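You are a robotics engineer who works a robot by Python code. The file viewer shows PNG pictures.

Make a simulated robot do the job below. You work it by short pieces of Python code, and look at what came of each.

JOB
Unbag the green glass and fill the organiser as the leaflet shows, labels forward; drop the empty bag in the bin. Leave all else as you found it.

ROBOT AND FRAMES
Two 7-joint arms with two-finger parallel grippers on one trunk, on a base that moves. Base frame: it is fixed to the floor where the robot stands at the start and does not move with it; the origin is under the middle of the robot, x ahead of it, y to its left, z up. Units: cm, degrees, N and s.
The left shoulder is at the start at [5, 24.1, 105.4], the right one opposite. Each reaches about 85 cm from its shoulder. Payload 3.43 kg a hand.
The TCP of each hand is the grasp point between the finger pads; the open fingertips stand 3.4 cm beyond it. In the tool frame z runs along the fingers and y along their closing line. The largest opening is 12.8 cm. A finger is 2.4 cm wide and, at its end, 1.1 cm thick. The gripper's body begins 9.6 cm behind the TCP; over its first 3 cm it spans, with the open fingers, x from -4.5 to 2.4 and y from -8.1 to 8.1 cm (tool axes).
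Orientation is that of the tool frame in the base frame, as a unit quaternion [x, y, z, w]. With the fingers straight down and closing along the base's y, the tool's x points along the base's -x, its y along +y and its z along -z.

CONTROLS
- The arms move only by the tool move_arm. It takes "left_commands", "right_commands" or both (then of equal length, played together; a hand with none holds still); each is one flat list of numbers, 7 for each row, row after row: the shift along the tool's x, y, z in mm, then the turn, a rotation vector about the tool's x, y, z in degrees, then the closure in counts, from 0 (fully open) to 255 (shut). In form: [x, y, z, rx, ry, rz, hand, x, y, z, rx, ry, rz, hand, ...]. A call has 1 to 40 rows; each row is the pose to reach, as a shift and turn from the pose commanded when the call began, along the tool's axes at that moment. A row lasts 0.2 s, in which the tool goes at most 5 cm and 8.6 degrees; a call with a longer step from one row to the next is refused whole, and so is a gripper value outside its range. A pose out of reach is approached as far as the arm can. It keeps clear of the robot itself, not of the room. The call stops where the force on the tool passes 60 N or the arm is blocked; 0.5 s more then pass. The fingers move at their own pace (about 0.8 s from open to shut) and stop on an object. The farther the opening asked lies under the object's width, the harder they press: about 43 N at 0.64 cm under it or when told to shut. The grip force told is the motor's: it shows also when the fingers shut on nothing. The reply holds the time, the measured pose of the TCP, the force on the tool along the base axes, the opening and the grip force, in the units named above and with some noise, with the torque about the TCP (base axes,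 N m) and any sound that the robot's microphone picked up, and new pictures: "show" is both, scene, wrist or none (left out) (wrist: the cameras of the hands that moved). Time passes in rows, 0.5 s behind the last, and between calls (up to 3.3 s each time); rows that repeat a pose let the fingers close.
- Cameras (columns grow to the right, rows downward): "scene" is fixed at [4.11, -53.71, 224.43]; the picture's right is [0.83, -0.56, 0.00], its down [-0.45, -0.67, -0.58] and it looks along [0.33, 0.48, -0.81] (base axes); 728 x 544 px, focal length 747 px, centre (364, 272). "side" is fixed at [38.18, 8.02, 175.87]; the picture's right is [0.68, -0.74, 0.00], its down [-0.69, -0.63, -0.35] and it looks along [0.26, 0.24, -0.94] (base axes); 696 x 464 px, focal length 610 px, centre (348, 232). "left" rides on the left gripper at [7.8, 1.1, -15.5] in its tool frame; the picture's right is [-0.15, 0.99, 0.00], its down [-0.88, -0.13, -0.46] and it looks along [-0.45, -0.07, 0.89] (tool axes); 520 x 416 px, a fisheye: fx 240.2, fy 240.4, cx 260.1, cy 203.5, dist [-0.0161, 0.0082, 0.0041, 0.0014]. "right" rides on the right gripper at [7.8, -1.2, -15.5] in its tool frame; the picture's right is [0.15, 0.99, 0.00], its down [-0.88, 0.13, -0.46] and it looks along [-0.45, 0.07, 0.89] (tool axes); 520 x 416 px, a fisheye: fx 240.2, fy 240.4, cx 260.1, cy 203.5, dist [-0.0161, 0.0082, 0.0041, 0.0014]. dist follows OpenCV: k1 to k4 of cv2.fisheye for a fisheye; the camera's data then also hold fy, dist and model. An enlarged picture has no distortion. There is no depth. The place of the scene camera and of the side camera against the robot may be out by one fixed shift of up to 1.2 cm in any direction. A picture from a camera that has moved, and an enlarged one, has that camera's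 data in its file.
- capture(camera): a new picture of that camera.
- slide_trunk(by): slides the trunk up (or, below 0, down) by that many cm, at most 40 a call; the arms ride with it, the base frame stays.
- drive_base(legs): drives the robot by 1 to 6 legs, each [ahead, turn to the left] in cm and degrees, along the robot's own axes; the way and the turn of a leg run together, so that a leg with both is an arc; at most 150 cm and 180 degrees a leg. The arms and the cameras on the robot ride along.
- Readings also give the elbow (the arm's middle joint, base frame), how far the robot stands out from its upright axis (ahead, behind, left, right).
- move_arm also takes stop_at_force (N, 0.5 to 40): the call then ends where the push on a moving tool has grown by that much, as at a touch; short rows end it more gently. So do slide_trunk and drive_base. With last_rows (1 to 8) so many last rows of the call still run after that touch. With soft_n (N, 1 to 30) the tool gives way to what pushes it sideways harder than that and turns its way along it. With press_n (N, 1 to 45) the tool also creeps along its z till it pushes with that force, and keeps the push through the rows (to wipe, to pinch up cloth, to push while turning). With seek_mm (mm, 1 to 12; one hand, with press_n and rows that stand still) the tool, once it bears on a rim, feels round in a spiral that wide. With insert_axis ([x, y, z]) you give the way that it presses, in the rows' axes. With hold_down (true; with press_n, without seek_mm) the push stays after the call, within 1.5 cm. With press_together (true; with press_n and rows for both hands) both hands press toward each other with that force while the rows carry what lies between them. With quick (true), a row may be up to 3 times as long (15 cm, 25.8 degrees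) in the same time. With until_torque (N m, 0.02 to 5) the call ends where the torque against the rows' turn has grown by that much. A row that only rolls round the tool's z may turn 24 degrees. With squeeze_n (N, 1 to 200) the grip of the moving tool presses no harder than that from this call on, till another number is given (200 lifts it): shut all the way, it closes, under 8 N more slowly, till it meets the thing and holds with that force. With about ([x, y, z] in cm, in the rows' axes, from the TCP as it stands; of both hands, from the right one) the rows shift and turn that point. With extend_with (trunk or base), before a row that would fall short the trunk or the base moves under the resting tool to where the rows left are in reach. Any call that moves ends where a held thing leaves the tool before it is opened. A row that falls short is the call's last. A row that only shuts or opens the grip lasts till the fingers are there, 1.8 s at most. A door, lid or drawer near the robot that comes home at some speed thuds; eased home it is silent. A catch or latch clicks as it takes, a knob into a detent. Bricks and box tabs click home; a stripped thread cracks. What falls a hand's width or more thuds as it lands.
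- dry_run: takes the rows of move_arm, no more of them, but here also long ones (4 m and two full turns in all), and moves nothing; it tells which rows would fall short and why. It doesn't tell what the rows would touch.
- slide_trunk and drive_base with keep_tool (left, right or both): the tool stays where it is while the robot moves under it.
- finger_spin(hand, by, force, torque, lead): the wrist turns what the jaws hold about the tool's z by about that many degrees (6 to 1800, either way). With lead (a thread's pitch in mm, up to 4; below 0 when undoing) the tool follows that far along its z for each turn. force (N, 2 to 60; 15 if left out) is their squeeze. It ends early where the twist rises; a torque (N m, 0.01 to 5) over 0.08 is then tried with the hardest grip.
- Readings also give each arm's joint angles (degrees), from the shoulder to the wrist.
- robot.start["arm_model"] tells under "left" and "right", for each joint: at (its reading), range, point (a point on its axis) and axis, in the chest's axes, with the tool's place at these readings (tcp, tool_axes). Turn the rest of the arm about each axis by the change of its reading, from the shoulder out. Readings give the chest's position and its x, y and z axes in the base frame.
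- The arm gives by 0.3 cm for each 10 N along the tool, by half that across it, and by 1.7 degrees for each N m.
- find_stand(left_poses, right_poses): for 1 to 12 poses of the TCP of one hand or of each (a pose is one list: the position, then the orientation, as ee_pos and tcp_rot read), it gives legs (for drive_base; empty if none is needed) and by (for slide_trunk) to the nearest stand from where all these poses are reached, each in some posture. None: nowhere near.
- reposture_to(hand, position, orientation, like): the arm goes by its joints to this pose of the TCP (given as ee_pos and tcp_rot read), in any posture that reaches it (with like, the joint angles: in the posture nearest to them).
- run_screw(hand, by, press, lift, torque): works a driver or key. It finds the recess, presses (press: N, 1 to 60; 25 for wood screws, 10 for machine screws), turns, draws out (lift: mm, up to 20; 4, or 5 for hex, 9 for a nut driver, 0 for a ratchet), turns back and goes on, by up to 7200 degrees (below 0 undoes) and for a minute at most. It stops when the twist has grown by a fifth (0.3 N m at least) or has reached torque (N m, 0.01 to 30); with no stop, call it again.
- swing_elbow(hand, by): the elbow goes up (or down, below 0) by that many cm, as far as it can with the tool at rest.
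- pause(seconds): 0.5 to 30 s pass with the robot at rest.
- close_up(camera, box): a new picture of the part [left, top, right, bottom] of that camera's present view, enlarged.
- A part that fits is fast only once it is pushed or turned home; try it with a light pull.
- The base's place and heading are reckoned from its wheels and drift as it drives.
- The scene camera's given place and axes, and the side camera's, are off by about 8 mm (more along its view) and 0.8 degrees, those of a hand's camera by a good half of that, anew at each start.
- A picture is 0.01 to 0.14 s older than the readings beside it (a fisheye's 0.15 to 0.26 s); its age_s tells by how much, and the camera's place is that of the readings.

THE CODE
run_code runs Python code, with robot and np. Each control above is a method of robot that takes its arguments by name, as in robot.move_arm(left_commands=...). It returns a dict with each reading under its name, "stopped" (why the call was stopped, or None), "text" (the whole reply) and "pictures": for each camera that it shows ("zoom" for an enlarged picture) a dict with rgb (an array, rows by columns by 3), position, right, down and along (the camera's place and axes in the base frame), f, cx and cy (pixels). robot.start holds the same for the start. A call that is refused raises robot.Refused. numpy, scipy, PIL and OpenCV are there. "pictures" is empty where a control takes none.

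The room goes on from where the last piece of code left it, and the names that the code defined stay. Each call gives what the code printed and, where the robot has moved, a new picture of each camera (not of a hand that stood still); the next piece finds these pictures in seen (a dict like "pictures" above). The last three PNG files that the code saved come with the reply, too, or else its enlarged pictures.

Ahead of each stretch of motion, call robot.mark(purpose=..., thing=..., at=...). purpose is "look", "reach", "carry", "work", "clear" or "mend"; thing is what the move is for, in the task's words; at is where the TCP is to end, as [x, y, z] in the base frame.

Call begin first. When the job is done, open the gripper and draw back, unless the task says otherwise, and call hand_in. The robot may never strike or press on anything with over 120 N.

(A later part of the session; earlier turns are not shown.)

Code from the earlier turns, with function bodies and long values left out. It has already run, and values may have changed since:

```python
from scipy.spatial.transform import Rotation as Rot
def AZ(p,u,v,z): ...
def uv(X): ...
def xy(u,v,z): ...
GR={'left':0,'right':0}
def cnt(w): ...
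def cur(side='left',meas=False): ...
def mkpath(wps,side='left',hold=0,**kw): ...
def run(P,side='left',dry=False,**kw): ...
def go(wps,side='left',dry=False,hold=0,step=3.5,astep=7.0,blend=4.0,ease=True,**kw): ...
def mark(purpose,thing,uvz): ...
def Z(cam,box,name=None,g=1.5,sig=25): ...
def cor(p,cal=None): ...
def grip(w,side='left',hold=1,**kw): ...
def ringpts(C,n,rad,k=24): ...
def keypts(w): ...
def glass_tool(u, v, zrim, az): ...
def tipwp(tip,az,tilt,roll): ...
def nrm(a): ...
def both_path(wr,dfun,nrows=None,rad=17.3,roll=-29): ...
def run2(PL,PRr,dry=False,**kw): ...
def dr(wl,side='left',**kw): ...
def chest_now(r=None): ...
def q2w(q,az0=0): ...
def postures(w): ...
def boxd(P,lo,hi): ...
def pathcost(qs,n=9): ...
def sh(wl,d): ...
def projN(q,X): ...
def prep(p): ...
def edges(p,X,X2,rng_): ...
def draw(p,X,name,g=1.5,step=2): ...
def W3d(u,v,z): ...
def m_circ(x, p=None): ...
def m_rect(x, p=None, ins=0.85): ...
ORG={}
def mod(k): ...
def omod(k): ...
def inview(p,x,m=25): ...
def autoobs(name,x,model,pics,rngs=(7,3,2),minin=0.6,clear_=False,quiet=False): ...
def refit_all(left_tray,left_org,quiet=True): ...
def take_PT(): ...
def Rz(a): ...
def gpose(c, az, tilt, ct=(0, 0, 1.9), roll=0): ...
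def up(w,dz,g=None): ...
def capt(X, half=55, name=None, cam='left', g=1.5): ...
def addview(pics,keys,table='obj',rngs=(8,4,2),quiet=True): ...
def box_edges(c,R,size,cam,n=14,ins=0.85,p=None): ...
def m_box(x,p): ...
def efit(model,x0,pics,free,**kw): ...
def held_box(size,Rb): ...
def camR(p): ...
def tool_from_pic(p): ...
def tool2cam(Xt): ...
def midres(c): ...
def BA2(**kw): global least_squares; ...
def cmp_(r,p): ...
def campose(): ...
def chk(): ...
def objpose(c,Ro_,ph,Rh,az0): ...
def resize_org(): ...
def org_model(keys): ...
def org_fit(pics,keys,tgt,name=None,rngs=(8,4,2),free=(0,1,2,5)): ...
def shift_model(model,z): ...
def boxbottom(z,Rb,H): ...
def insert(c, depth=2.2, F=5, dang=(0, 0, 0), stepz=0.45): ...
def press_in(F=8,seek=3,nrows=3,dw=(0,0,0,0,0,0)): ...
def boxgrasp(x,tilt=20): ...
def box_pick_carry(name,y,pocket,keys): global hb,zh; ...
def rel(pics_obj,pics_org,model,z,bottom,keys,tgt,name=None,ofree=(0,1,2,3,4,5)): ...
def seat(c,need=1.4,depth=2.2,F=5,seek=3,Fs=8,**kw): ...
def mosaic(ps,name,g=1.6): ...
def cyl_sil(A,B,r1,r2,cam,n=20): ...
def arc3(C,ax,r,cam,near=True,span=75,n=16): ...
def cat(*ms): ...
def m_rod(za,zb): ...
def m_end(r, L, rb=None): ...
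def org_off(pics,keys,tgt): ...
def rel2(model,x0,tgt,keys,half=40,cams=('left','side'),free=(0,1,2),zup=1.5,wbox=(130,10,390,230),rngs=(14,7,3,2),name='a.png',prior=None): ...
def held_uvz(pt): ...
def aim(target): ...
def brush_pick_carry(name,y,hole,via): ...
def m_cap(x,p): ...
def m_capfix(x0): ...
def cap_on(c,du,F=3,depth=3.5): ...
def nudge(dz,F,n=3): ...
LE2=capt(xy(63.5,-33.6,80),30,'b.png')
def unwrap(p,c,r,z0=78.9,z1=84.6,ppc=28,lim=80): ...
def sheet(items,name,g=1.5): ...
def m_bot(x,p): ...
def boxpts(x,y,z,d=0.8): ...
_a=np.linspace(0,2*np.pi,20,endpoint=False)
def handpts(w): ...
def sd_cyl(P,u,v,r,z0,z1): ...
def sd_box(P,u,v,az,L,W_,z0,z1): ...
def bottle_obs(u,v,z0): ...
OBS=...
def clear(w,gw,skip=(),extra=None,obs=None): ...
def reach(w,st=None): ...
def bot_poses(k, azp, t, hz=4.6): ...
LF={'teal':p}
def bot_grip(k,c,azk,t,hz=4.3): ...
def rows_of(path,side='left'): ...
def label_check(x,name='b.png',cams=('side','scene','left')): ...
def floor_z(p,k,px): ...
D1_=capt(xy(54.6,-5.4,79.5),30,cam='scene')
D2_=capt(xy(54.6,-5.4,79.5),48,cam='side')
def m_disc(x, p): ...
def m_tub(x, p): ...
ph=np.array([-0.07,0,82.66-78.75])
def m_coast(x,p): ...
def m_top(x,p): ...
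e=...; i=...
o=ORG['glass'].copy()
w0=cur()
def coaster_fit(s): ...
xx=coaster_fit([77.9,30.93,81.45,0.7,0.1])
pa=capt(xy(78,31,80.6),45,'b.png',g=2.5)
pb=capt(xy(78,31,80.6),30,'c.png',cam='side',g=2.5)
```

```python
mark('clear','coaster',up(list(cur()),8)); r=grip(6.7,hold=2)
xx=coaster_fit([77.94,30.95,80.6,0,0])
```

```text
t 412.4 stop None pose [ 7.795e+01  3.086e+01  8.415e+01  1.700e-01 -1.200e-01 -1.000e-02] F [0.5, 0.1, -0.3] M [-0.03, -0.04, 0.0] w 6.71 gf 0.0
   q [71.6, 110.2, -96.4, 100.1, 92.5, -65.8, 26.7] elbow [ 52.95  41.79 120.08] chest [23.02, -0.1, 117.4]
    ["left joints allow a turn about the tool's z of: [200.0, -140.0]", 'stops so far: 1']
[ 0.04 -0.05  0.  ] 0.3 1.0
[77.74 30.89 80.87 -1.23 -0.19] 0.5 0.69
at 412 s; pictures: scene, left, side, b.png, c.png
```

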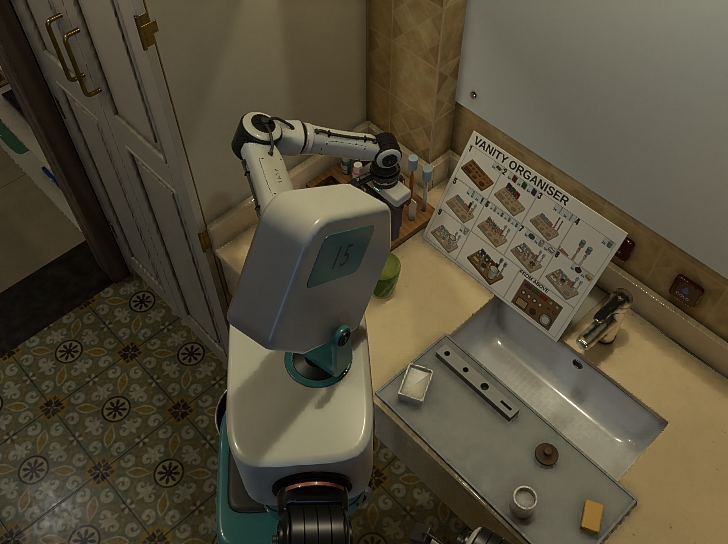

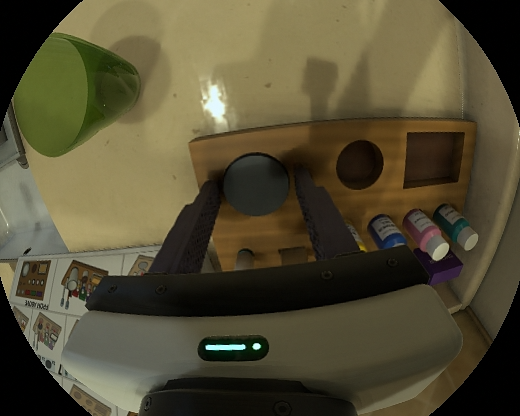

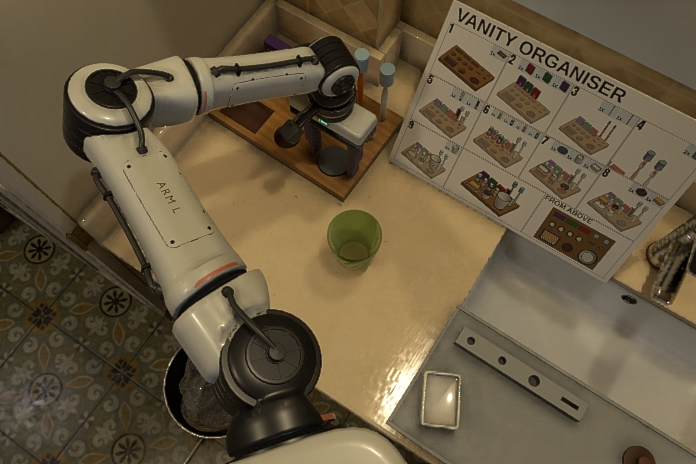

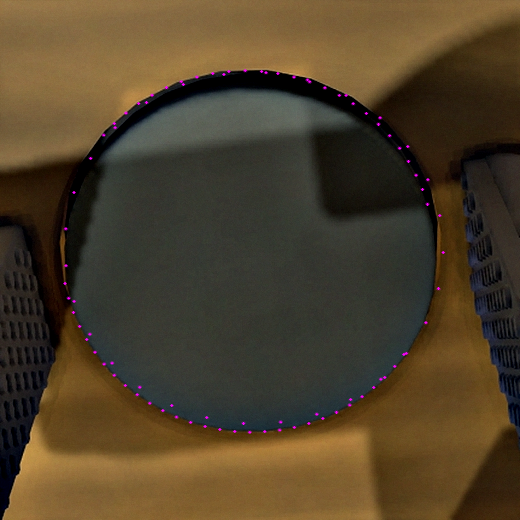

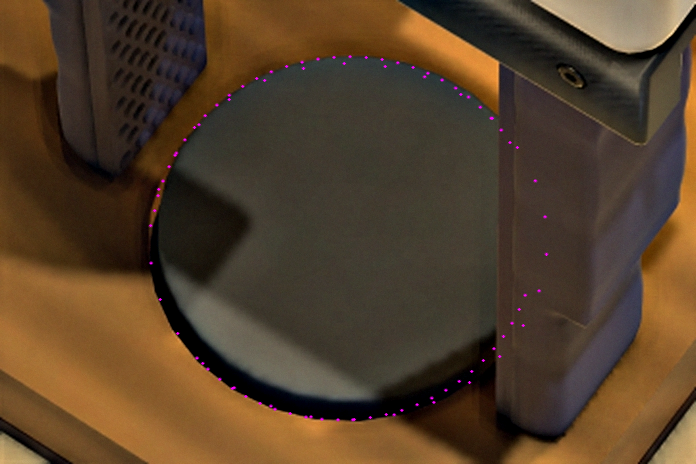

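```python
pa=capt(xy(78,31,80.6),45); pb=capt(xy(78,31,80.6),30,cam='side'); pa['off']=np.array([0.04,-0.05,0]); pb['off']=np.array([0.04,0.02,0])
xx,e,i=efit(m_top,np.array([78.0,30.93,80.63,0,0]),[pa,pb],[0,1,2,3,4],rngs=(4,3,2)); print(xx.round(2),e,i)
draw(pa,m_top(xx,pa)[0],'b.png',g=2.5,step=1); draw(pb,m_top(xx,pb)[0],'c.png',g=2.5,step=1)
OBS['coaster']=[('c',77.94,30.95,2.9,78,80.65)]; OBS['jar']=[('c',51.1,-37.8,2.3,78,83.95)]
t=ORG['jar']
for azk,tk in ((0,0),(-30,0),(-60,0),(-90,0),(-120,0),(-90,8),(-120,8)):
    a=gpose((51.1,-37.8,78.75+4.0),azk,tk); print('pick',azk,tk,clear(a,6,('jar',)),reach(a))
for azk,tk in ((0,0),(-20,0),(20,0),(-45,0),(45,0),(-90,0),(0,8)):
    b=gpose((t[0],t[1],78.6+4.0),azk,tk); print('place',azk,tk,clear(b,5.4,('jar','org')),reach(b))
```

```text
[ 7.794e+01  3.091e+01  8.085e+01  9.000e-02 -5.000e-02] 0.46 0.79
pick 0 0 (2.5, 'tray') (np.float64(52.2), 12, [87, -8, -105, 70, 92, -76, 116])
pick -30 0 (2.5, 'tray') (np.float64(52.2), 12, [87, -8, -105, 70, 92, -76, 86])
pick -60 0 (2.5, 'tray') (np.float64(52.2), 12, [87, -8, -105, 70, 92, -76, 56])
pick -90 0 (2.5, 'tray') (np.float64(52.2), 12, [87, -8, -105, 70, 92, -76, 26])
pick -120 0 (2.5, 'tray') (np.float64(52.2), 12, [87, -8, -105, 70, 92, -76, -4])
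pick -90 8 (2.35, 'tray') (np.float64(48.8), 14, [88, -1, -105, 82, 85, -68, 32])
pick -120 8 (2.35, 'tray') (np.float64(49.6), 14, [87, -1, -105, 79, 91, -67, -3])
place 0 0 (2.93, 'coaster') (np.float64(46.5), 17, [94, 118, -109, 88, 88, -75, 8])
place -20 0 (2.82, 'coaster') (np.float64(46.5), 17, [94, 118, -109, 88, 88, -75, -12])
place 20 0 (2.78, 'coaster') (np.float64(46.5), 17, [94, 118, -109, 88, 88, -75, 28])
place -45 0 (1.62, 'blue') (np.float64(46.5), 17, [94, 118, -109, 88, 88, -75, -37])
place 45 0 (1.61, 'yel') (np.float64(46.5), 17, [94, 118, -109, 88, 88, -75, 53])
place -90 0 (1.3, 'yel') (np.float64(46.5), 17, [94, 118, -109, 88, 88, -75, -82])
place 0 8 (2.85, 'counter') (np.float64(43.9), 18, [93, 124, -109, 96, 85, -66, 10])
at 412 s; pictures: b.png, c.png
```

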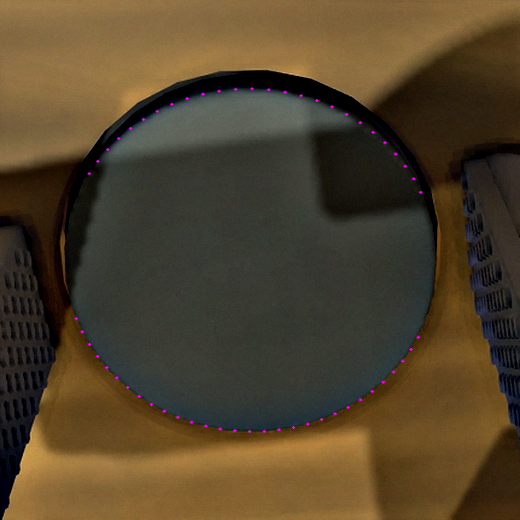

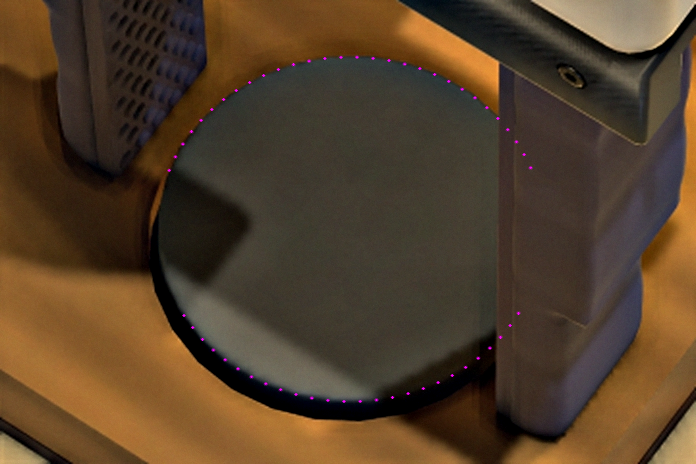

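```python
w=list(cur()); a=gpose((51.1,-37.75,78.75+4.1),-20,0); hov=up(a,3.8)
wl=[[w[0],w[1],w[2]+7,0,0,0,cnt(6.7)],[77,16,94,0,0,0],[56,-28,94,-17,0,0,cnt(6.2)],up(hov,2.5),hov]
P=mkpath(wl,blend=3); print([clear(list(w_),12.8*(1-w_[6]/255),('coaster',)) for w_ in P[::2]])
if dr(wl,blend=3):
    mark('reach','jar',a); r=go(wl,blend=3)
    p=capt(xy(51.1,-37.75,82),52); x,e,i=efit(m_circ,np.array([51.2,-37.7,83.93,2.28]),[p],[0,1],rngs=(20,10,4,2),name='a.png'); print(x,e,i)
    q=capt(xy(78,38,80.5),75,'b.png',cam='side'); chk()
    print(org_off([q],['jar','dish'],'jar'))
```

```text
[(1.33, 'org'), (5.48, 'yel'), (6.08, 'glass'), (6.13, 'glass'), (4.79, 'glass'), (6.73, 'glass'), (10.33, 'rack'), (10.2, 'rack'), (10.15, 'dish'), (10.22, 'rack'), (9.98, 'jar'), (5.76, 'jar'), (3.91, 'jar'), (1.42, 'jar')]
27 every row is in reach
t 418.3 stop None pose [ 5.088e+01 -3.752e+01  8.834e+01 -2.002e+01 -3.000e-02 -2.300e-01] F [0.5, 0.0, 0.6] M [0.01, -0.05, 0.01] w 6.27 gf 0.0
   q [79.1, -5.7, -86.3, 72.4, 78.2, -91.4, 95.2] elbow [ 62.11  -9.4  111.64] chest [23.03, -0.09, 117.37]
    ["left joints allow a turn about the tool's z of: [260.0, -80.0]", 'stops so far: 1']
[ 51.12398156 -37.70207199  83.93         2.28      ] 0.5 0.33
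cam-derived [ 5.103e+01 -3.779e+01  8.832e+01 -2.006e+01 -1.000e-02 -1.700e-01] minus cmd [-0.07 -0.04 -0.23 -0.06 -0.01 -0.17]
(array([0.02635274, 0.01214234, 0.        ]), 0.17, 0.91)
at 418 s; pictures: scene, left, side, a.png, b.png
```

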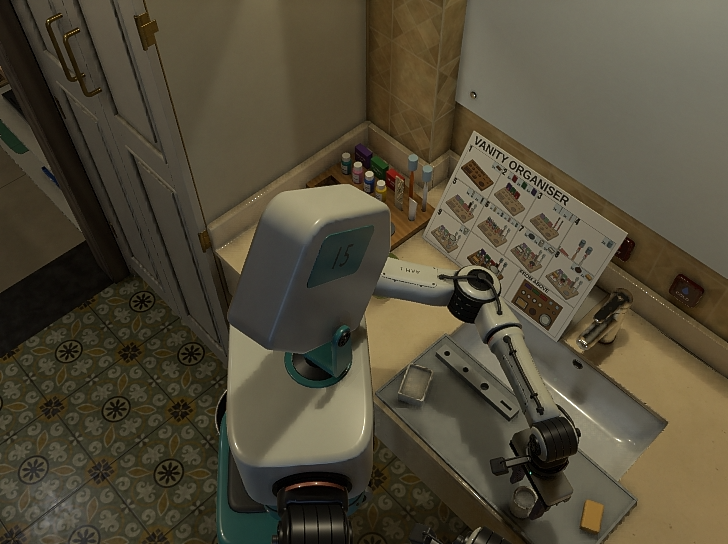

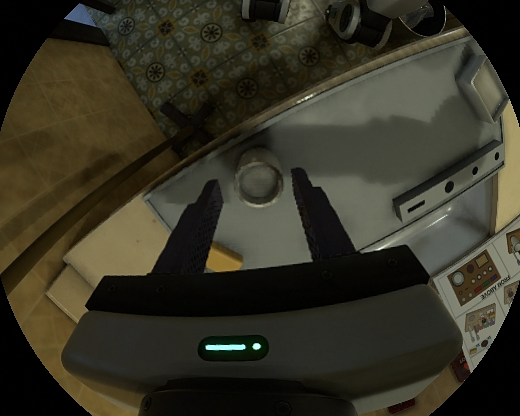

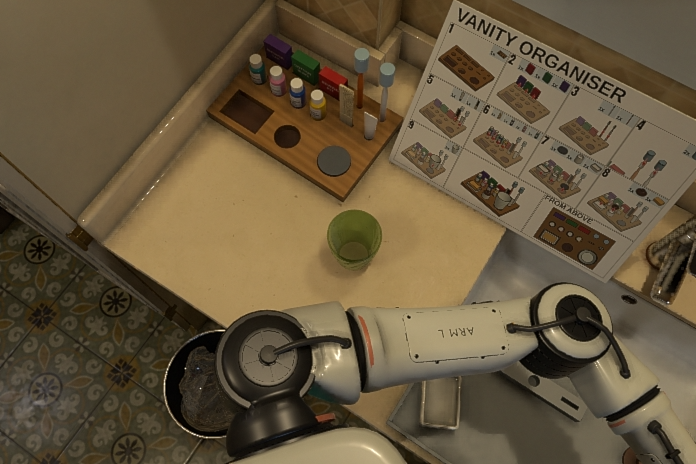

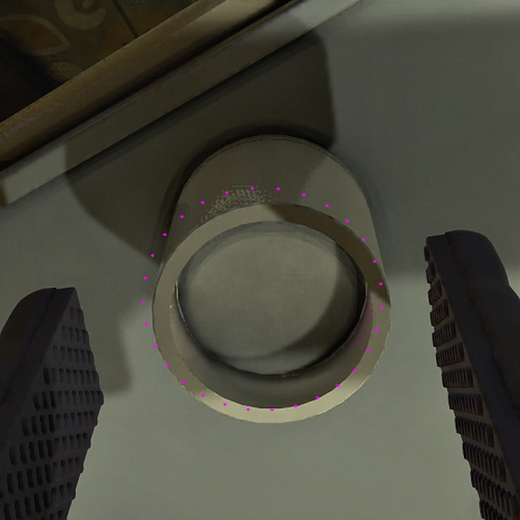

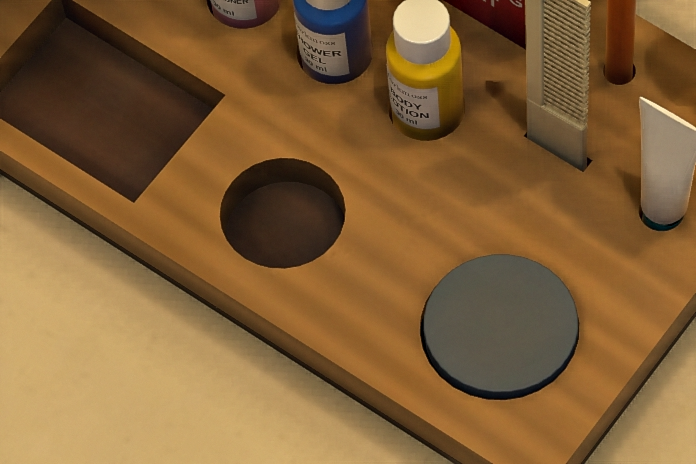

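```python
s=uv(AZ(p,271,312,83.93))
x,e,i=efit(m_circ,np.array([s[0],s[1],83.93,2.28]),[p],[0,1,3],rngs=(6,4,2),name='c.png'); print(x,e,i)
if i>0.6:
    ph=bot_grip('jar',x[:2],-20,0,hz=4.1)
    t=ORG['jar']; hov=gpose((t[0]-0.05,t[1]-0.05,t[2]+0.6),0,0,ct=ph); g=list(cur())
    wl=[up(g,7),[72,-4,97,-10,0,0],[77,30,96,0,0,0],up(hov,4.5),hov]
    P=mkpath(wl,blend=3); print([clear(list(w_),4.6,('jar',),extra=np.c_[2.3*np.cos(_a),2.3*np.sin(_a),np.full(20,6.0)]) for w_ in P[::2]])
    if dr(wl,blend=3):
        mark('carry','jar',up(hov,-2.4)); r=go(wl,blend=3)
        x0=np.array(held_uvz(ph)+[0,0]); print(x0)
        def m_jar(x,p):
            o=p.get('off',np.zeros(3)); C=xy(*(np.array(x[:3])+o)); ax=nrm(xy(x[3]/10,x[4]/10,1)); cam=cor(p)['position']
            return cat(arc3(C+0.06*ax,ax,2.26,cam,span=62,n=26),arc3(C+5.15*ax,ax,2.28,cam,near=False,span=55,n=22),arc3(C+5.15*ax,ax,2.28,cam,span=55,n=22))
        c,x=rel2(m_jar,x0,'jar',['dish'],half=55,wbox=(260,80,440,260),cams=('left','side'),rngs=(10,5,3,2),zup=2.2)
```

```text
[ 51.47295113 -37.6943381   83.93         2.27190779] 0.42 0.77
cmd-cam [0.07 0.04 0.23 0.06 0.01 0.17]
t 419.4 stop None pose [ 5.159e+01 -3.765e+01  8.475e+01 -2.002e+01 -3.000e-02 -2.300e-01] F [-0.2, -0.1, 0.0] M [0.0, 0.0, -0.02] w 6.27 gf 0.1
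   q [75.6, -5.3, -88.3, 70.6, 75.5, -88.3, 93.6] elbow [ 61.91  -8.92 109.85] chest [23.03, -0.09, 117.37]
    ["left joints allow a turn about the tool's z of: [260.0, -80.0]", 'stops so far: 1']
t 420.8 stop None pose [ 5.158e+01 -3.766e+01  8.474e+01 -2.002e+01 -3.000e-02 -2.300e-01] F [-0.6, -0.6, 0.7] M [0.0, -0.01, -0.02] w 4.5 gf 34.2
   q [75.6, -5.4, -88.3, 70.6, 75.5, -88.3, 93.6] elbow [ 61.91  -8.92 109.85] chest [23.02, -0.09, 117.37]
    ["left joints allow a turn about the tool's z of: [260.0, -80.0]", 'stops so far: 1']
foot in tool [0.02 0.   6.  ]
[(1.2, 'tray'), (6.46, 'tray'), (7.94, 'lid'), (7.72, 'rack'), (8.17, 'rack'), (9.05, 'rack'), (10.04, 'rack'), (11.36, 'rack'), (9.96, 'glass'), (5.26, 'glass'), (3.52, 'glass'), (5.72, 'glass'), (5.97, 'comb'), (3.64, 'yel'), (1.64, 'org')]
30 every row is in reach
t 427.2 stop None pose [ 7.720e+01  4.032e+01  8.714e+01 -1.700e-01  2.000e-02 -3.500e-01] F [0.1, -0.6, -0.6] M [-0.01, 0.0, -0.03] w 4.5 gf 33.9
   q [77.2, 117.8, -97.1, 90.4, 95.7, -71.5, 8.9] elbow [ 48.58  42.74 120.02] chest [23.19, -0.23, 117.38]
    ["left joints allow a turn about the tool's z of: [180.0, -160.0]", 'stops so far: 1']
[77.10361485 40.56917638 81.10257924  0.          0.        ]
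left offset [ 0. -0.  0.] 0.35 0.98
side offset [0.03 0.01 0.  ] 0.19 0.64
end [76.91 40.56 81.26  0.    0.  ] 0.53 0.52 => correction [ 0.36 -0.01 -0.86]
at 427 s; pictures: scene, left, side, c.png, a.png
```

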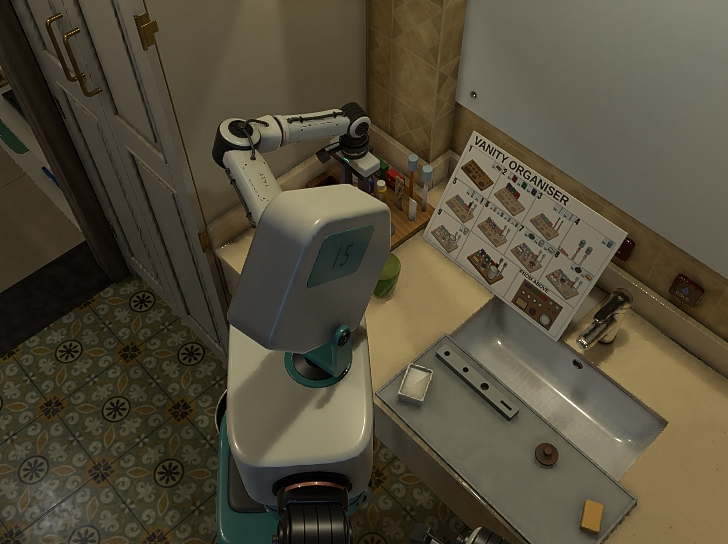

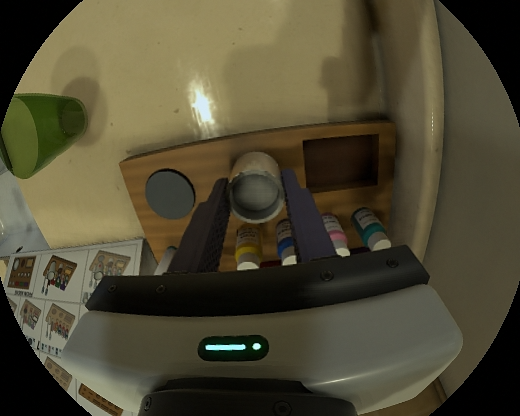

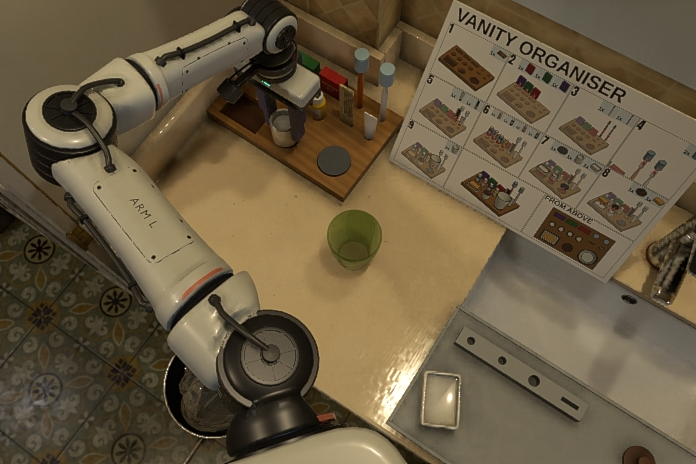

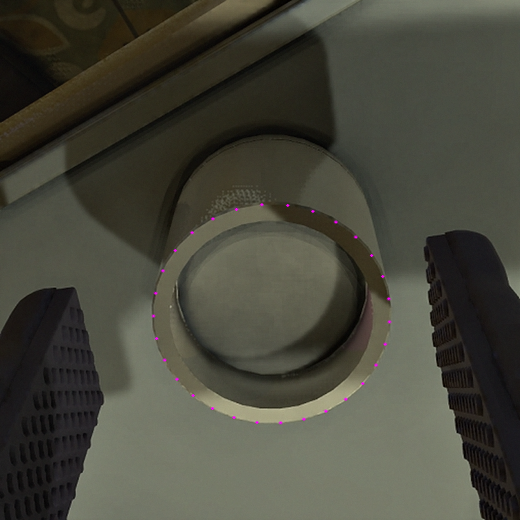

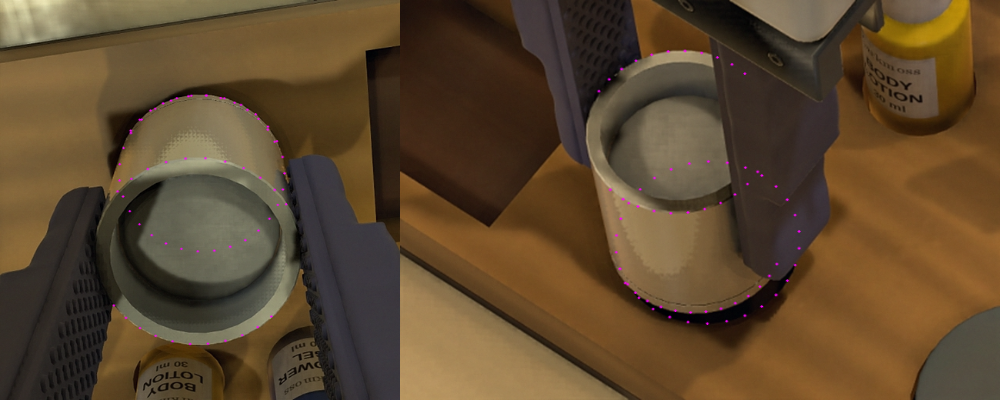

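```python
d=seat(np.array([0.32,-0.01,-0.78]),need=1.4,depth=2.3,F=4,seek=3,Fs=7)
ps=capt(xy(t[0],t[1],82),40,'b.png',cam='side')
```

```text
resync; dev 0.60 cm 0.3 deg
t 429.6 stop stopped in row 9 (left hand): the force on the tool changed by as much as was asked; the commanded pose now lies on the row's line, as far along as the tool got pose [ 7.753e+01  4.057e+01  8.452e+01 -6.000e-02  1.300e-01 -2.200e-01] F [0.1, 0.7, 0.2] M [-0.01, 0.03, -0.02] w 4.5 gf 33.9
   q [77.5, 115.6, -101.4, 88.1, 96.2, -67.6, 8.4] elbow [ 49.78  42.63 119.27] chest [22.9, -0.28, 117.22]
    ["left joints allow a turn about the tool's z of: [180.0, -160.0]", 'stops so far: 1', "stopped in row 9 (left hand): the force on the tool changed by as much as was asked; the commanded pose now lies on the row's line, as far along as the tool got"]
below the rim by 1.70
depth 1.70
at 430 s; pictures: scene, left, side, b.png
```

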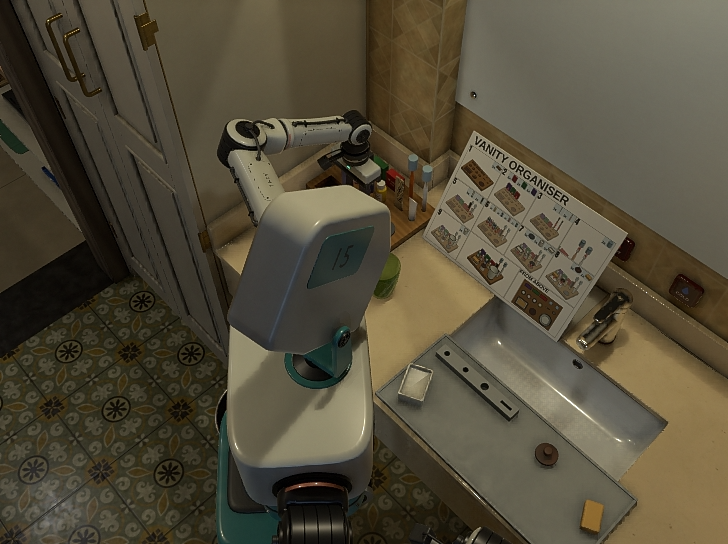

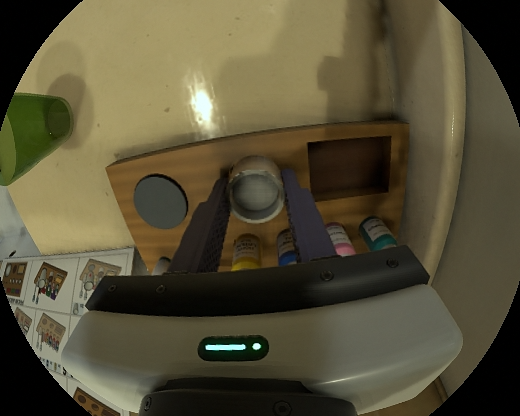

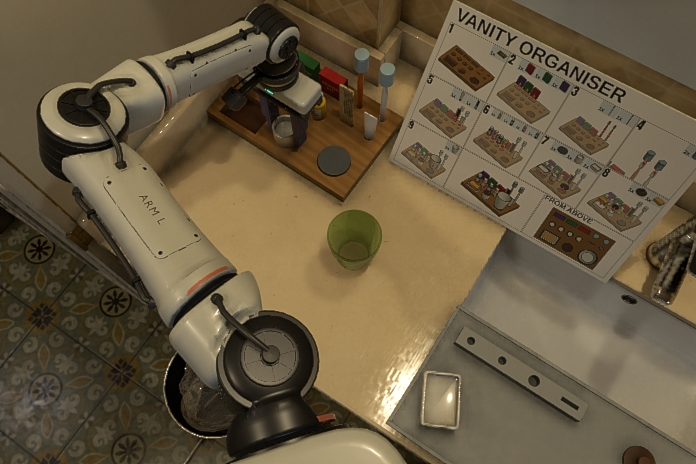

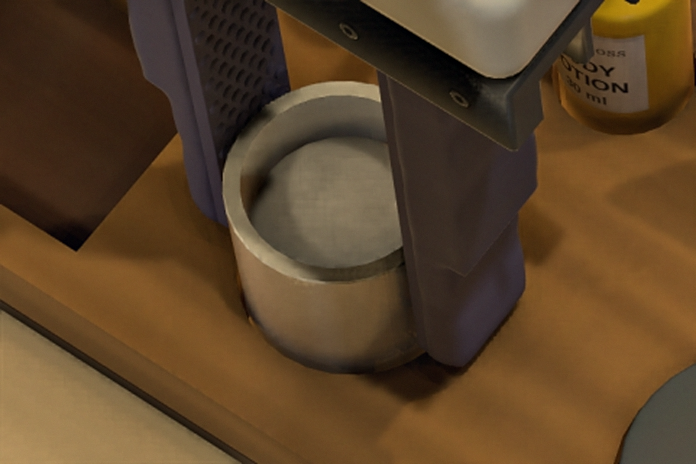

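```python
xd,e,i=efit(m_tub,np.array([54.0,-5.2,81.6,27.5,8.0,5.6,2.8]),[D1_,D2_],[0,1,2,3,4,5,6],rngs=(8,5,2)); print('dish',xd.round(2),e,i)
OBS['jar']=[('c',77.27,40.55,2.3,78,83.8)]
azd=90-(89.76-xd[3]); a=[xd[0]-0.1,xd[1]-0.05,78.75+1.7+3.4,azd,0,0]; hov=up(a,2.6)
b=[77.32,49.54,78.6+5.1,90,0,0]; print(clear(a,7.2,('dish',)),reach(a),reach(hov),clear(b,6.4,('org','dish')),reach(b))
w=list(cur())
wl=[[w[0],w[1],w[2]+6,0,0,0,cnt(5.6)],[76,24,95,5,0,0,cnt(7.2)],[62,-2,94,22,0,0],up(hov,2.5),hov]
P=mkpath(wl,blend=3); print([clear(list(w_),12.8*(1-w_[6]/255),('jar',)) for w_ in P[::2]])
if dr(wl,blend=3):
    mark('clear','jar',wl[0]); r=grip(5.6,hold=2)
    mark('reach','soap dish',a); r=go(wl,blend=3)
    p=capt(xy(xd[0],xd[1],80.5),75); x,e,i=efit(m_tub,xd-[0.1,0.05,0,0,0,0,0],[p],[0,1,3],rngs=(16,8,4,2)); print(x,e,i); draw(p,m_tub(x,p)[0],'a.png',step=1)
    q=capt(xy(78,42,80.5),75,'b.png',cam='side'); chk()
```

```text
dish [54.04 -5.2  81.63 27.42  7.98  5.6   2.89] 0.33 0.78
(1.7, 'tray') (np.float64(24.1), 7, [89, 49, -116, 141, 68, -74, 161]) (np.float64(23.1), 0, None) (0.67, 'pink') (np.float64(52.6), 20, [99, 117, -113, 69, 92, -75, 80])
[(1.84, 'org'), (4.58, 'blue'), (6.07, 'yel'), (6.15, 'glass'), (4.78, 'glass'), (3.17, 'glass'), (3.55, 'glass'), (8.59, 'glass'), (8.03, 'dish'), (4.48, 'dish'), (1.62, 'dish')]
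21 every row is in reach
t 430.4 stop None pose [ 7.753e+01  4.058e+01  8.452e+01 -6.000e-02  1.300e-01 -2.200e-01] F [0.8, -0.1, 0.1] M [0.01, 0.01, -0.03] w 5.64 gf 0.1
   q [77.6, 115.6, -101.4, 88.1, 96.2, -67.6, 8.3] elbow [ 49.78  42.63 119.27] chest [22.9, -0.26, 117.22]
    ["left joints allow a turn about the tool's z of: [180.0, -160.0]", 'stops so far: 1']
t 435.0 stop None pose [53.99 -5.36 86.52 27.57 -0.18  0.18] F [-0.4, 0.3, 0.7] M [-0.03, -0.01, -0.01] w 7.19 gf 0.1
   q [66.6, 53.2, -85.4, 143.0, 70.2, -92.3, 154.0] elbow [ 70.43  20.01 109.75] chest [23.02, -0.17, 117.3]
    ["left joints allow a turn about the tool's z of: [330.0, -20.0]", 'stops so far: 1']
[53.89604555 -5.23121009 81.62712477 27.52889317  7.9846704   5.60162332
  2.89237776] 0.35 0.93
cam-derived [53.91 -5.37 86.51 27.54 -0.15  0.16] minus cmd [-0.03 -0.12  0.06 -0.12 -0.15  0.16]
at 435 s; pictures: scene, left, side, a.png, b.png
```

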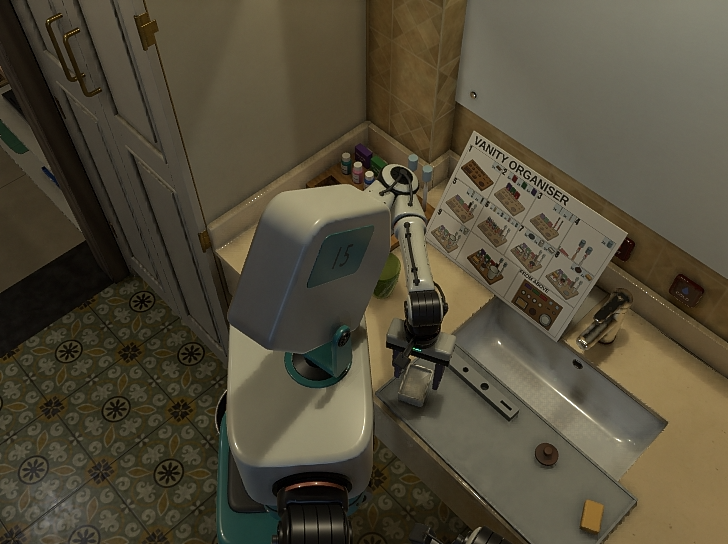

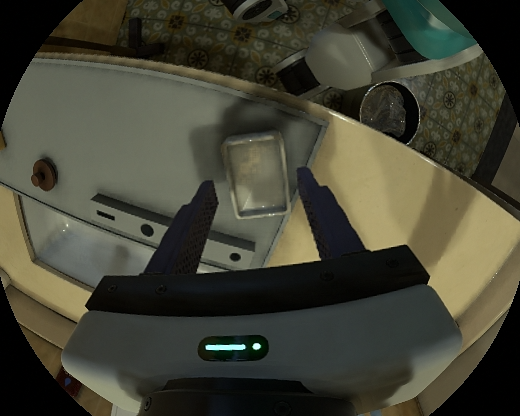

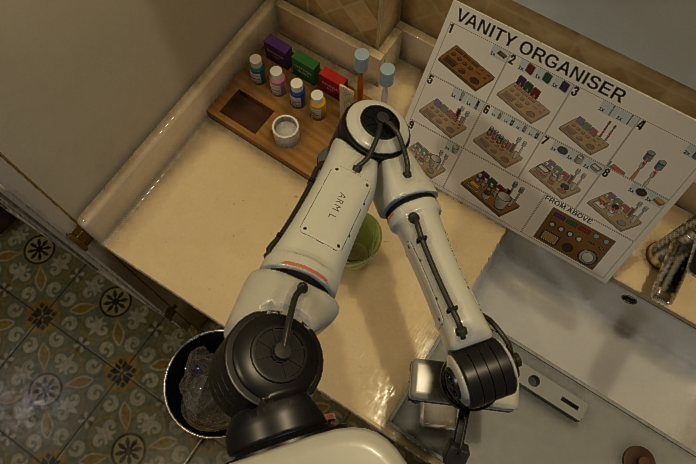

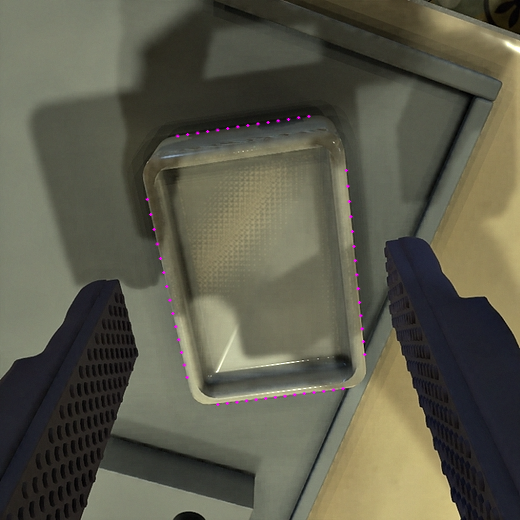

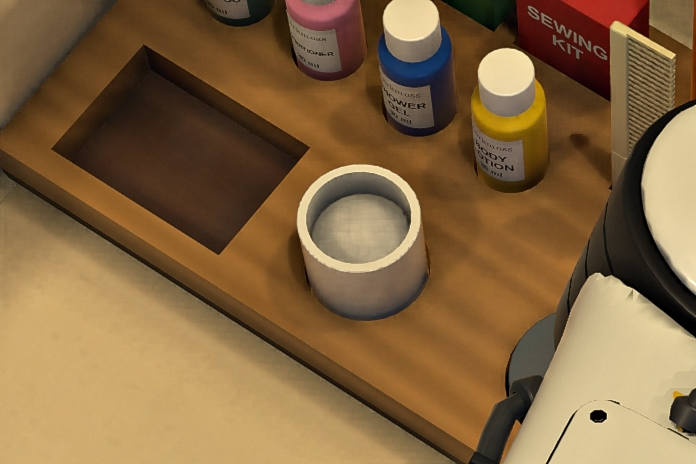

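```python
g=aim([x[0],x[1],83.92,x[3],0,0]); xdish=x.copy()
r=go([g+[GR['left']]],step=1.6); r=grip(0,squeeze_n=25)
P_,R_=campose(); ph=R_.T@(xy(x[0],x[1],78.75)-P_); ph[1]=0; print(ph)
t=ORG['dish']; hov=gpose((t[0]-0.08,t[1]+0.1,t[2]+0.6),t[3],0,ct=ph); g=list(cur())
wl=[[g[0]+1.2,g[1]-0.8,g[2]+4.5,g[3],0,0],[66,-3,95,35,0,0],[75,21,97,62,0,0],[76.5,45,95,87,0,0],up(hov,4.5),hov]
dpts=boxpts((-4,4),(-2.8,2.8),(2.3,5.2),1.0)
P=mkpath(wl,blend=3); print([clear(list(w_),5.6,('dish',),extra=dpts) for w_ in P[::2]])
if dr(wl,blend=3):
    mark('carry','soap dish',up(hov,-2.3)); r=go(wl,blend=3)
    x0=np.r_[held_uvz(ph),chk()[3]]; print(x0)
    pa=capt(xy(t[0],t[1],82),75,'b.png'); pb=capt(xy(t[0],t[1],82),42,'c.png',cam='side')
```

```text
cmd-cam [ 0.03  0.12 -0.06  0.12  0.15 -0.16]
t 436.1 stop None pose [53.96 -5.17 83.93 27.57 -0.29  0.14] F [0.5, 0.1, 0.5] M [-0.02, -0.02, 0.02] w 7.19 gf 0.1
   q [63.1, 53.5, -88.0, 141.4, 64.6, -89.9, 152.8] elbow [ 70.05  20.93 108.39] chest [23.03, -0.17, 117.3]
    ["left joints allow a turn about the tool's z of: [340.0, -20.0]", 'stops so far: 1']
t 437.5 stop None pose [ 5.397e+01 -5.180e+00  8.393e+01  2.757e+01 -1.400e-01  7.000e-02] F [0.6, -0.7, 0.3] M [0.01, -0.01, -0.03] w 5.56 gf 26.4
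   q [63.2, 53.5, -88.0, 141.3, 64.7, -89.9, 152.7] elbow [ 70.05  20.93 108.39] chest [23.02, -0.17, 117.3]
    ["left joints allow a turn about the tool's z of: [340.0, -20.0]", 'stops so far: 1']
[0.13496402 0.         5.2179095 ]
[(0.9, 'tray'), (4.08, 'rack'), (7.31, 'rack'), (9.61, 'rack'), (5.65, 'glass'), (3.41, 'glass'), (3.55, 'glass'), (3.91, 'glass'), (5.72, 'comb'), (5.42, 'blue'), (4.59, 'pink'), (2.18, 'pink'), (0.62, 'org')]
25 every row is in reach
t 442.9 stop None pose [ 7.704e+01  4.986e+01  8.596e+01  8.987e+01  2.000e-02 -1.600e-01] F [-0.4, 0.5, -1.2] M [-0.02, 0.0, -0.02] w 5.56 gf 25.3
   q [82.6, 116.0, -103.5, 69.8, 100.3, -72.5, 79.3] elbow [ 49.22  42.72 118.24] chest [23.03, -0.16, 117.33]
    ["left joints allow a turn about the tool's z of: [250.0, -90.0]", 'stops so far: 1']
cam-derived [ 7.714e+01  4.981e+01  8.614e+01  8.992e+01  8.000e-02 -2.000e-02] minus cmd [-0.1   0.03 -0.08  0.16  0.08 -0.02]
[77.13763689 49.68052142 80.91878182 89.91576785]
at 443 s; pictures: scene, left, side, b.png, c.png
```

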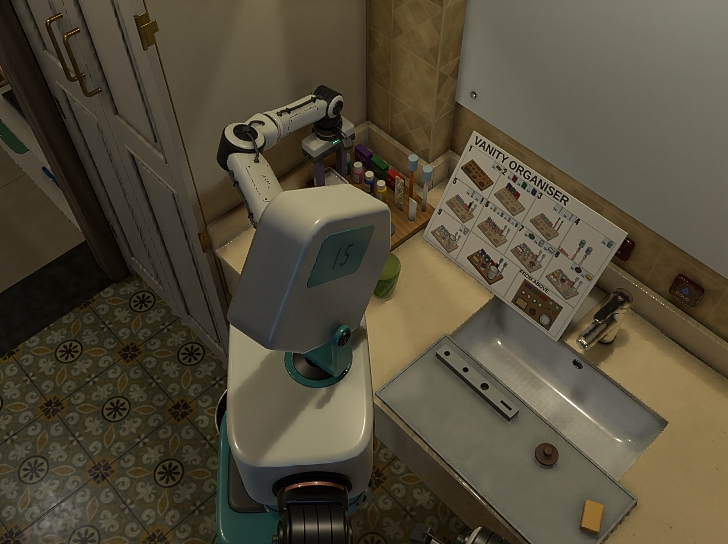

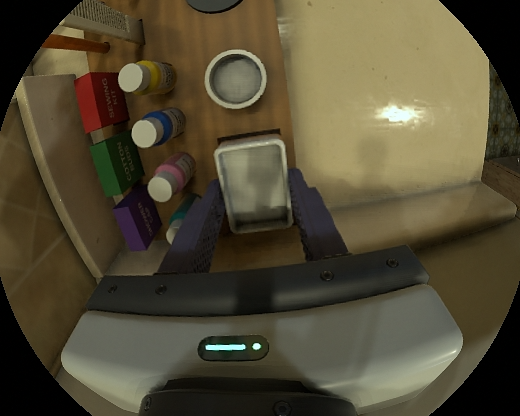

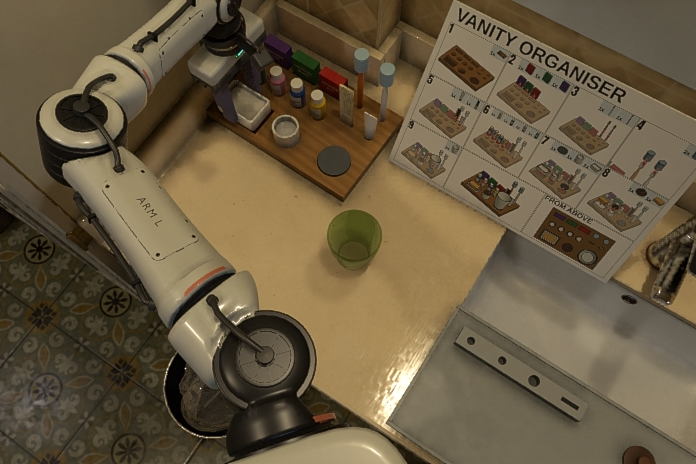

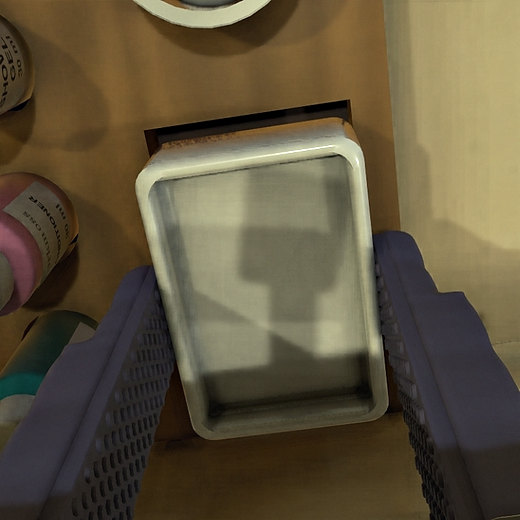

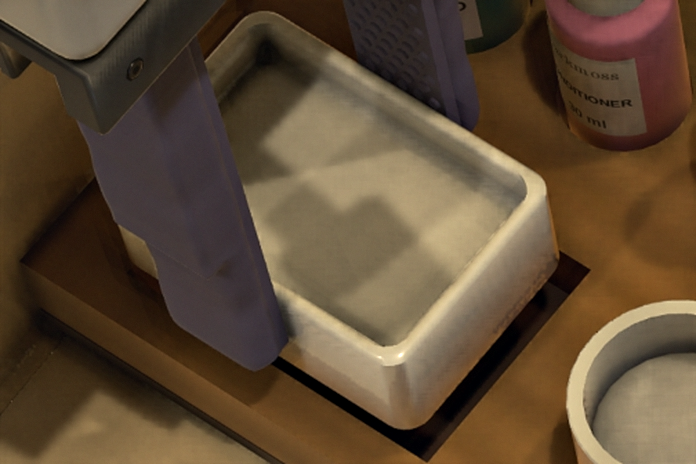

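```python
t=ORG['dish']; cs=[np.array([t[0],t[1]])+Rot.from_euler('z',t[3],degrees=True).as_matrix()[:2,:2]@np.array([-t[4]/2,s_*t[5]/2]) for s_ in (-1,1)]; print(np.round(cs,2))
for P_,px in ((pa,[(144,130),(350,99)]),(pb,[(591,270),(426,462)])):
    m=[uv(AZ(P_,*a_,80.4))[:2] for a_ in px]; P_['off']=np.r_[np.mean(m,0)-np.mean(cs,0),0]; print(np.round(m,2),P_['off'].round(2),'az',np.degrees(np.arctan2(*(m[0]-m[1])[::-1])).round(2))
def m_dish(x,p):  # u,v,z foot,az
    o=p['off']; return m_tub(np.array([x[0]+o[0],x[1]+o[1],x[2]+2.87,x[3],7.98,5.6,2.87]),p)
for s in (x0,x0+[0,0.3,0,0]):
    xx,e,i=efit(m_dish,s,[pa,pb],[0,1,2,3],rngs=(10,5,3,2)); print(xx.round(2),e,i,(t[:4]-xx).round(2))
draw(pa,m_dish(xx,pa)[0],'b.png',step=1); draw(pb,m_dish(xx,pb)[0],'c.png',step=1)
```

```text
[[80.18 45.45]
 [74.41 45.47]]
[[80.09 45.48]
 [74.3  45.5 ]] [-0.1   0.03  0.  ] az -0.2
[[80.21 45.44]
 [74.42 45.51]] [0.02 0.02 0.  ] az -0.69
[77.22 49.74 80.96 89.92] 0.46 0.6 [ 0.1  -0.2  -0.56 -0.16]
[77.22 49.74 80.96 89.92] 0.46 0.6 [ 0.1  -0.2  -0.56 -0.16]
at 443 s; pictures: b.png, c.png
```

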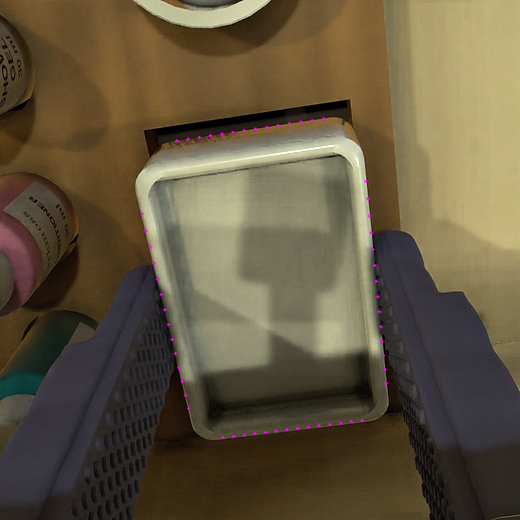

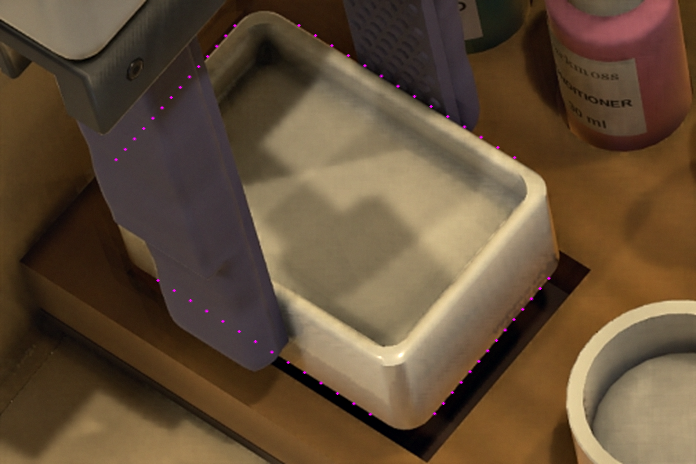

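```python
d=insert(np.array([0.1,-0.21,-0.56]),depth=2.2,F=3.5,dang=(-0.15,0,0))
pa=capt(xy(t[0],t[1],81),75,'b.png'); pb=capt(xy(t[0],t[1],81),42,'c.png',cam='side')
```

```text
resync; dev 0.66 cm 0.4 deg
t 445.0 stop stopped in row 8 (left hand): the force on the tool changed by as much as was asked; the commanded pose now lies on the row's line, as far along as the tool got pose [77.25 49.47 84.11 89.87  0.18 -0.15] F [0.6, 1.2, -0.9] M [0.04, 0.03, -0.03] w 5.56 gf 25.9
   q [83.4, 114.5, -107.6, 68.9, 101.5, -69.2, 79.3] elbow [ 50.37  42.36 117.92] chest [23.02, -0.17, 117.31]
    ["left joints allow a turn about the tool's z of: [250.0, -90.0]", 'stops so far: 1', "stopped in row 8 (left hand): the force on the tool changed by as much as was asked; the commanded pose now lies on the row's line, as far along as the tool got"]
below the rim by 1.38
at 445 s; pictures: scene, left, side, b.png, c.png
```

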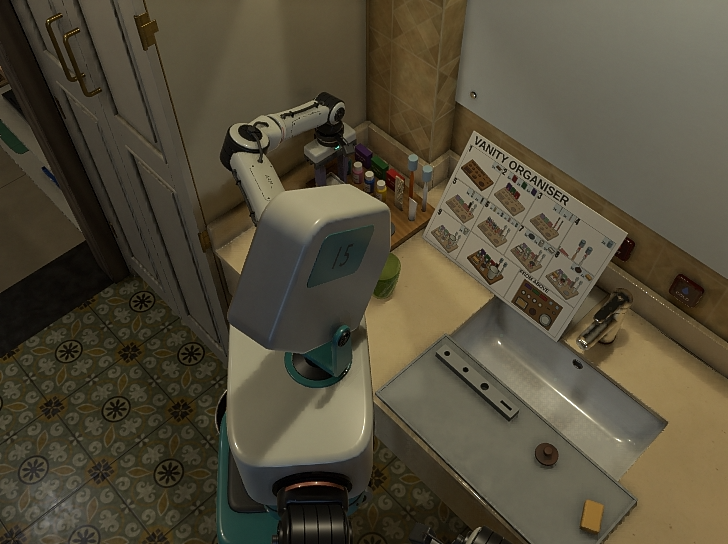

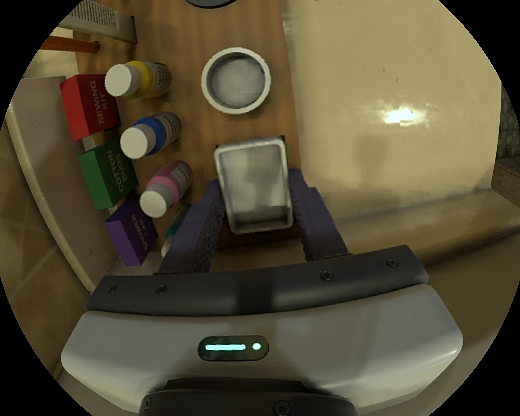

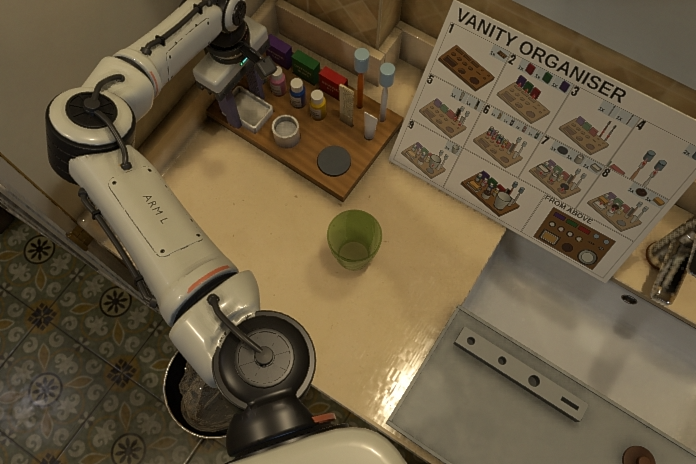

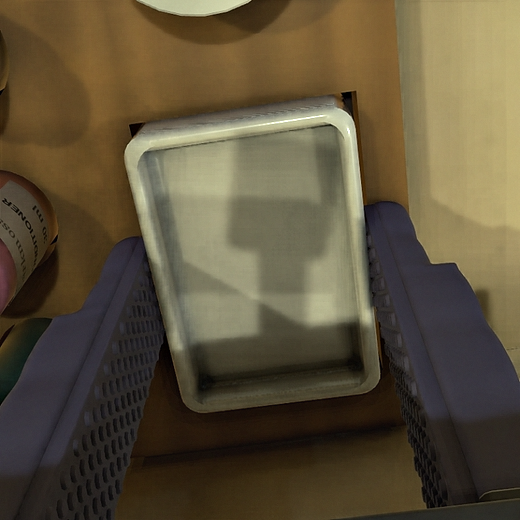

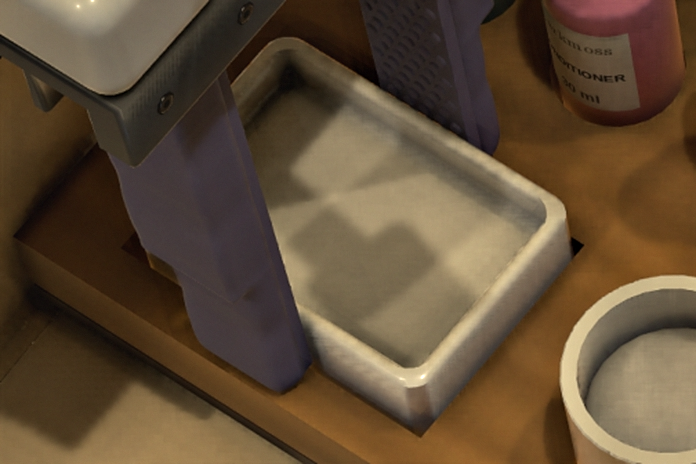

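```python
mark('clear','soap dish',up(list(cur()),7)); r=grip(6.3,hold=2)
pb=capt(xy(t[0],t[1],81),42,'c.png',cam='side')
L1=capt(xy(63.5,-33.6,80),20,cam='scene'); L2=capt(xy(63.5,-33.6,80),30,cam='side'); mosaic([L1,L2,LE2],'a.png',g=2.2)
S1=capt(xy(60,-48,80),24,cam='scene'); mosaic([S1,LF['soap'],LF['soap2']],'b.png',g=2.0)
```

```text
t 446.2 stop None pose [77.3  49.45 84.06 89.87  0.18 -0.15] F [0.7, -1.1, -0.6] M [-0.03, -0.02, 0.03] w 6.39 gf 0.1
   q [83.4, 114.6, -107.6, 69.0, 101.6, -69.2, 79.4] elbow [ 50.37  42.36 117.92] chest [23.03, -0.17, 117.32]
    ["left joints allow a turn about the tool's z of: [250.0, -90.0]", 'stops so far: 1']
at 446 s; pictures: scene, left, side, c.png, a.png, b.png
```

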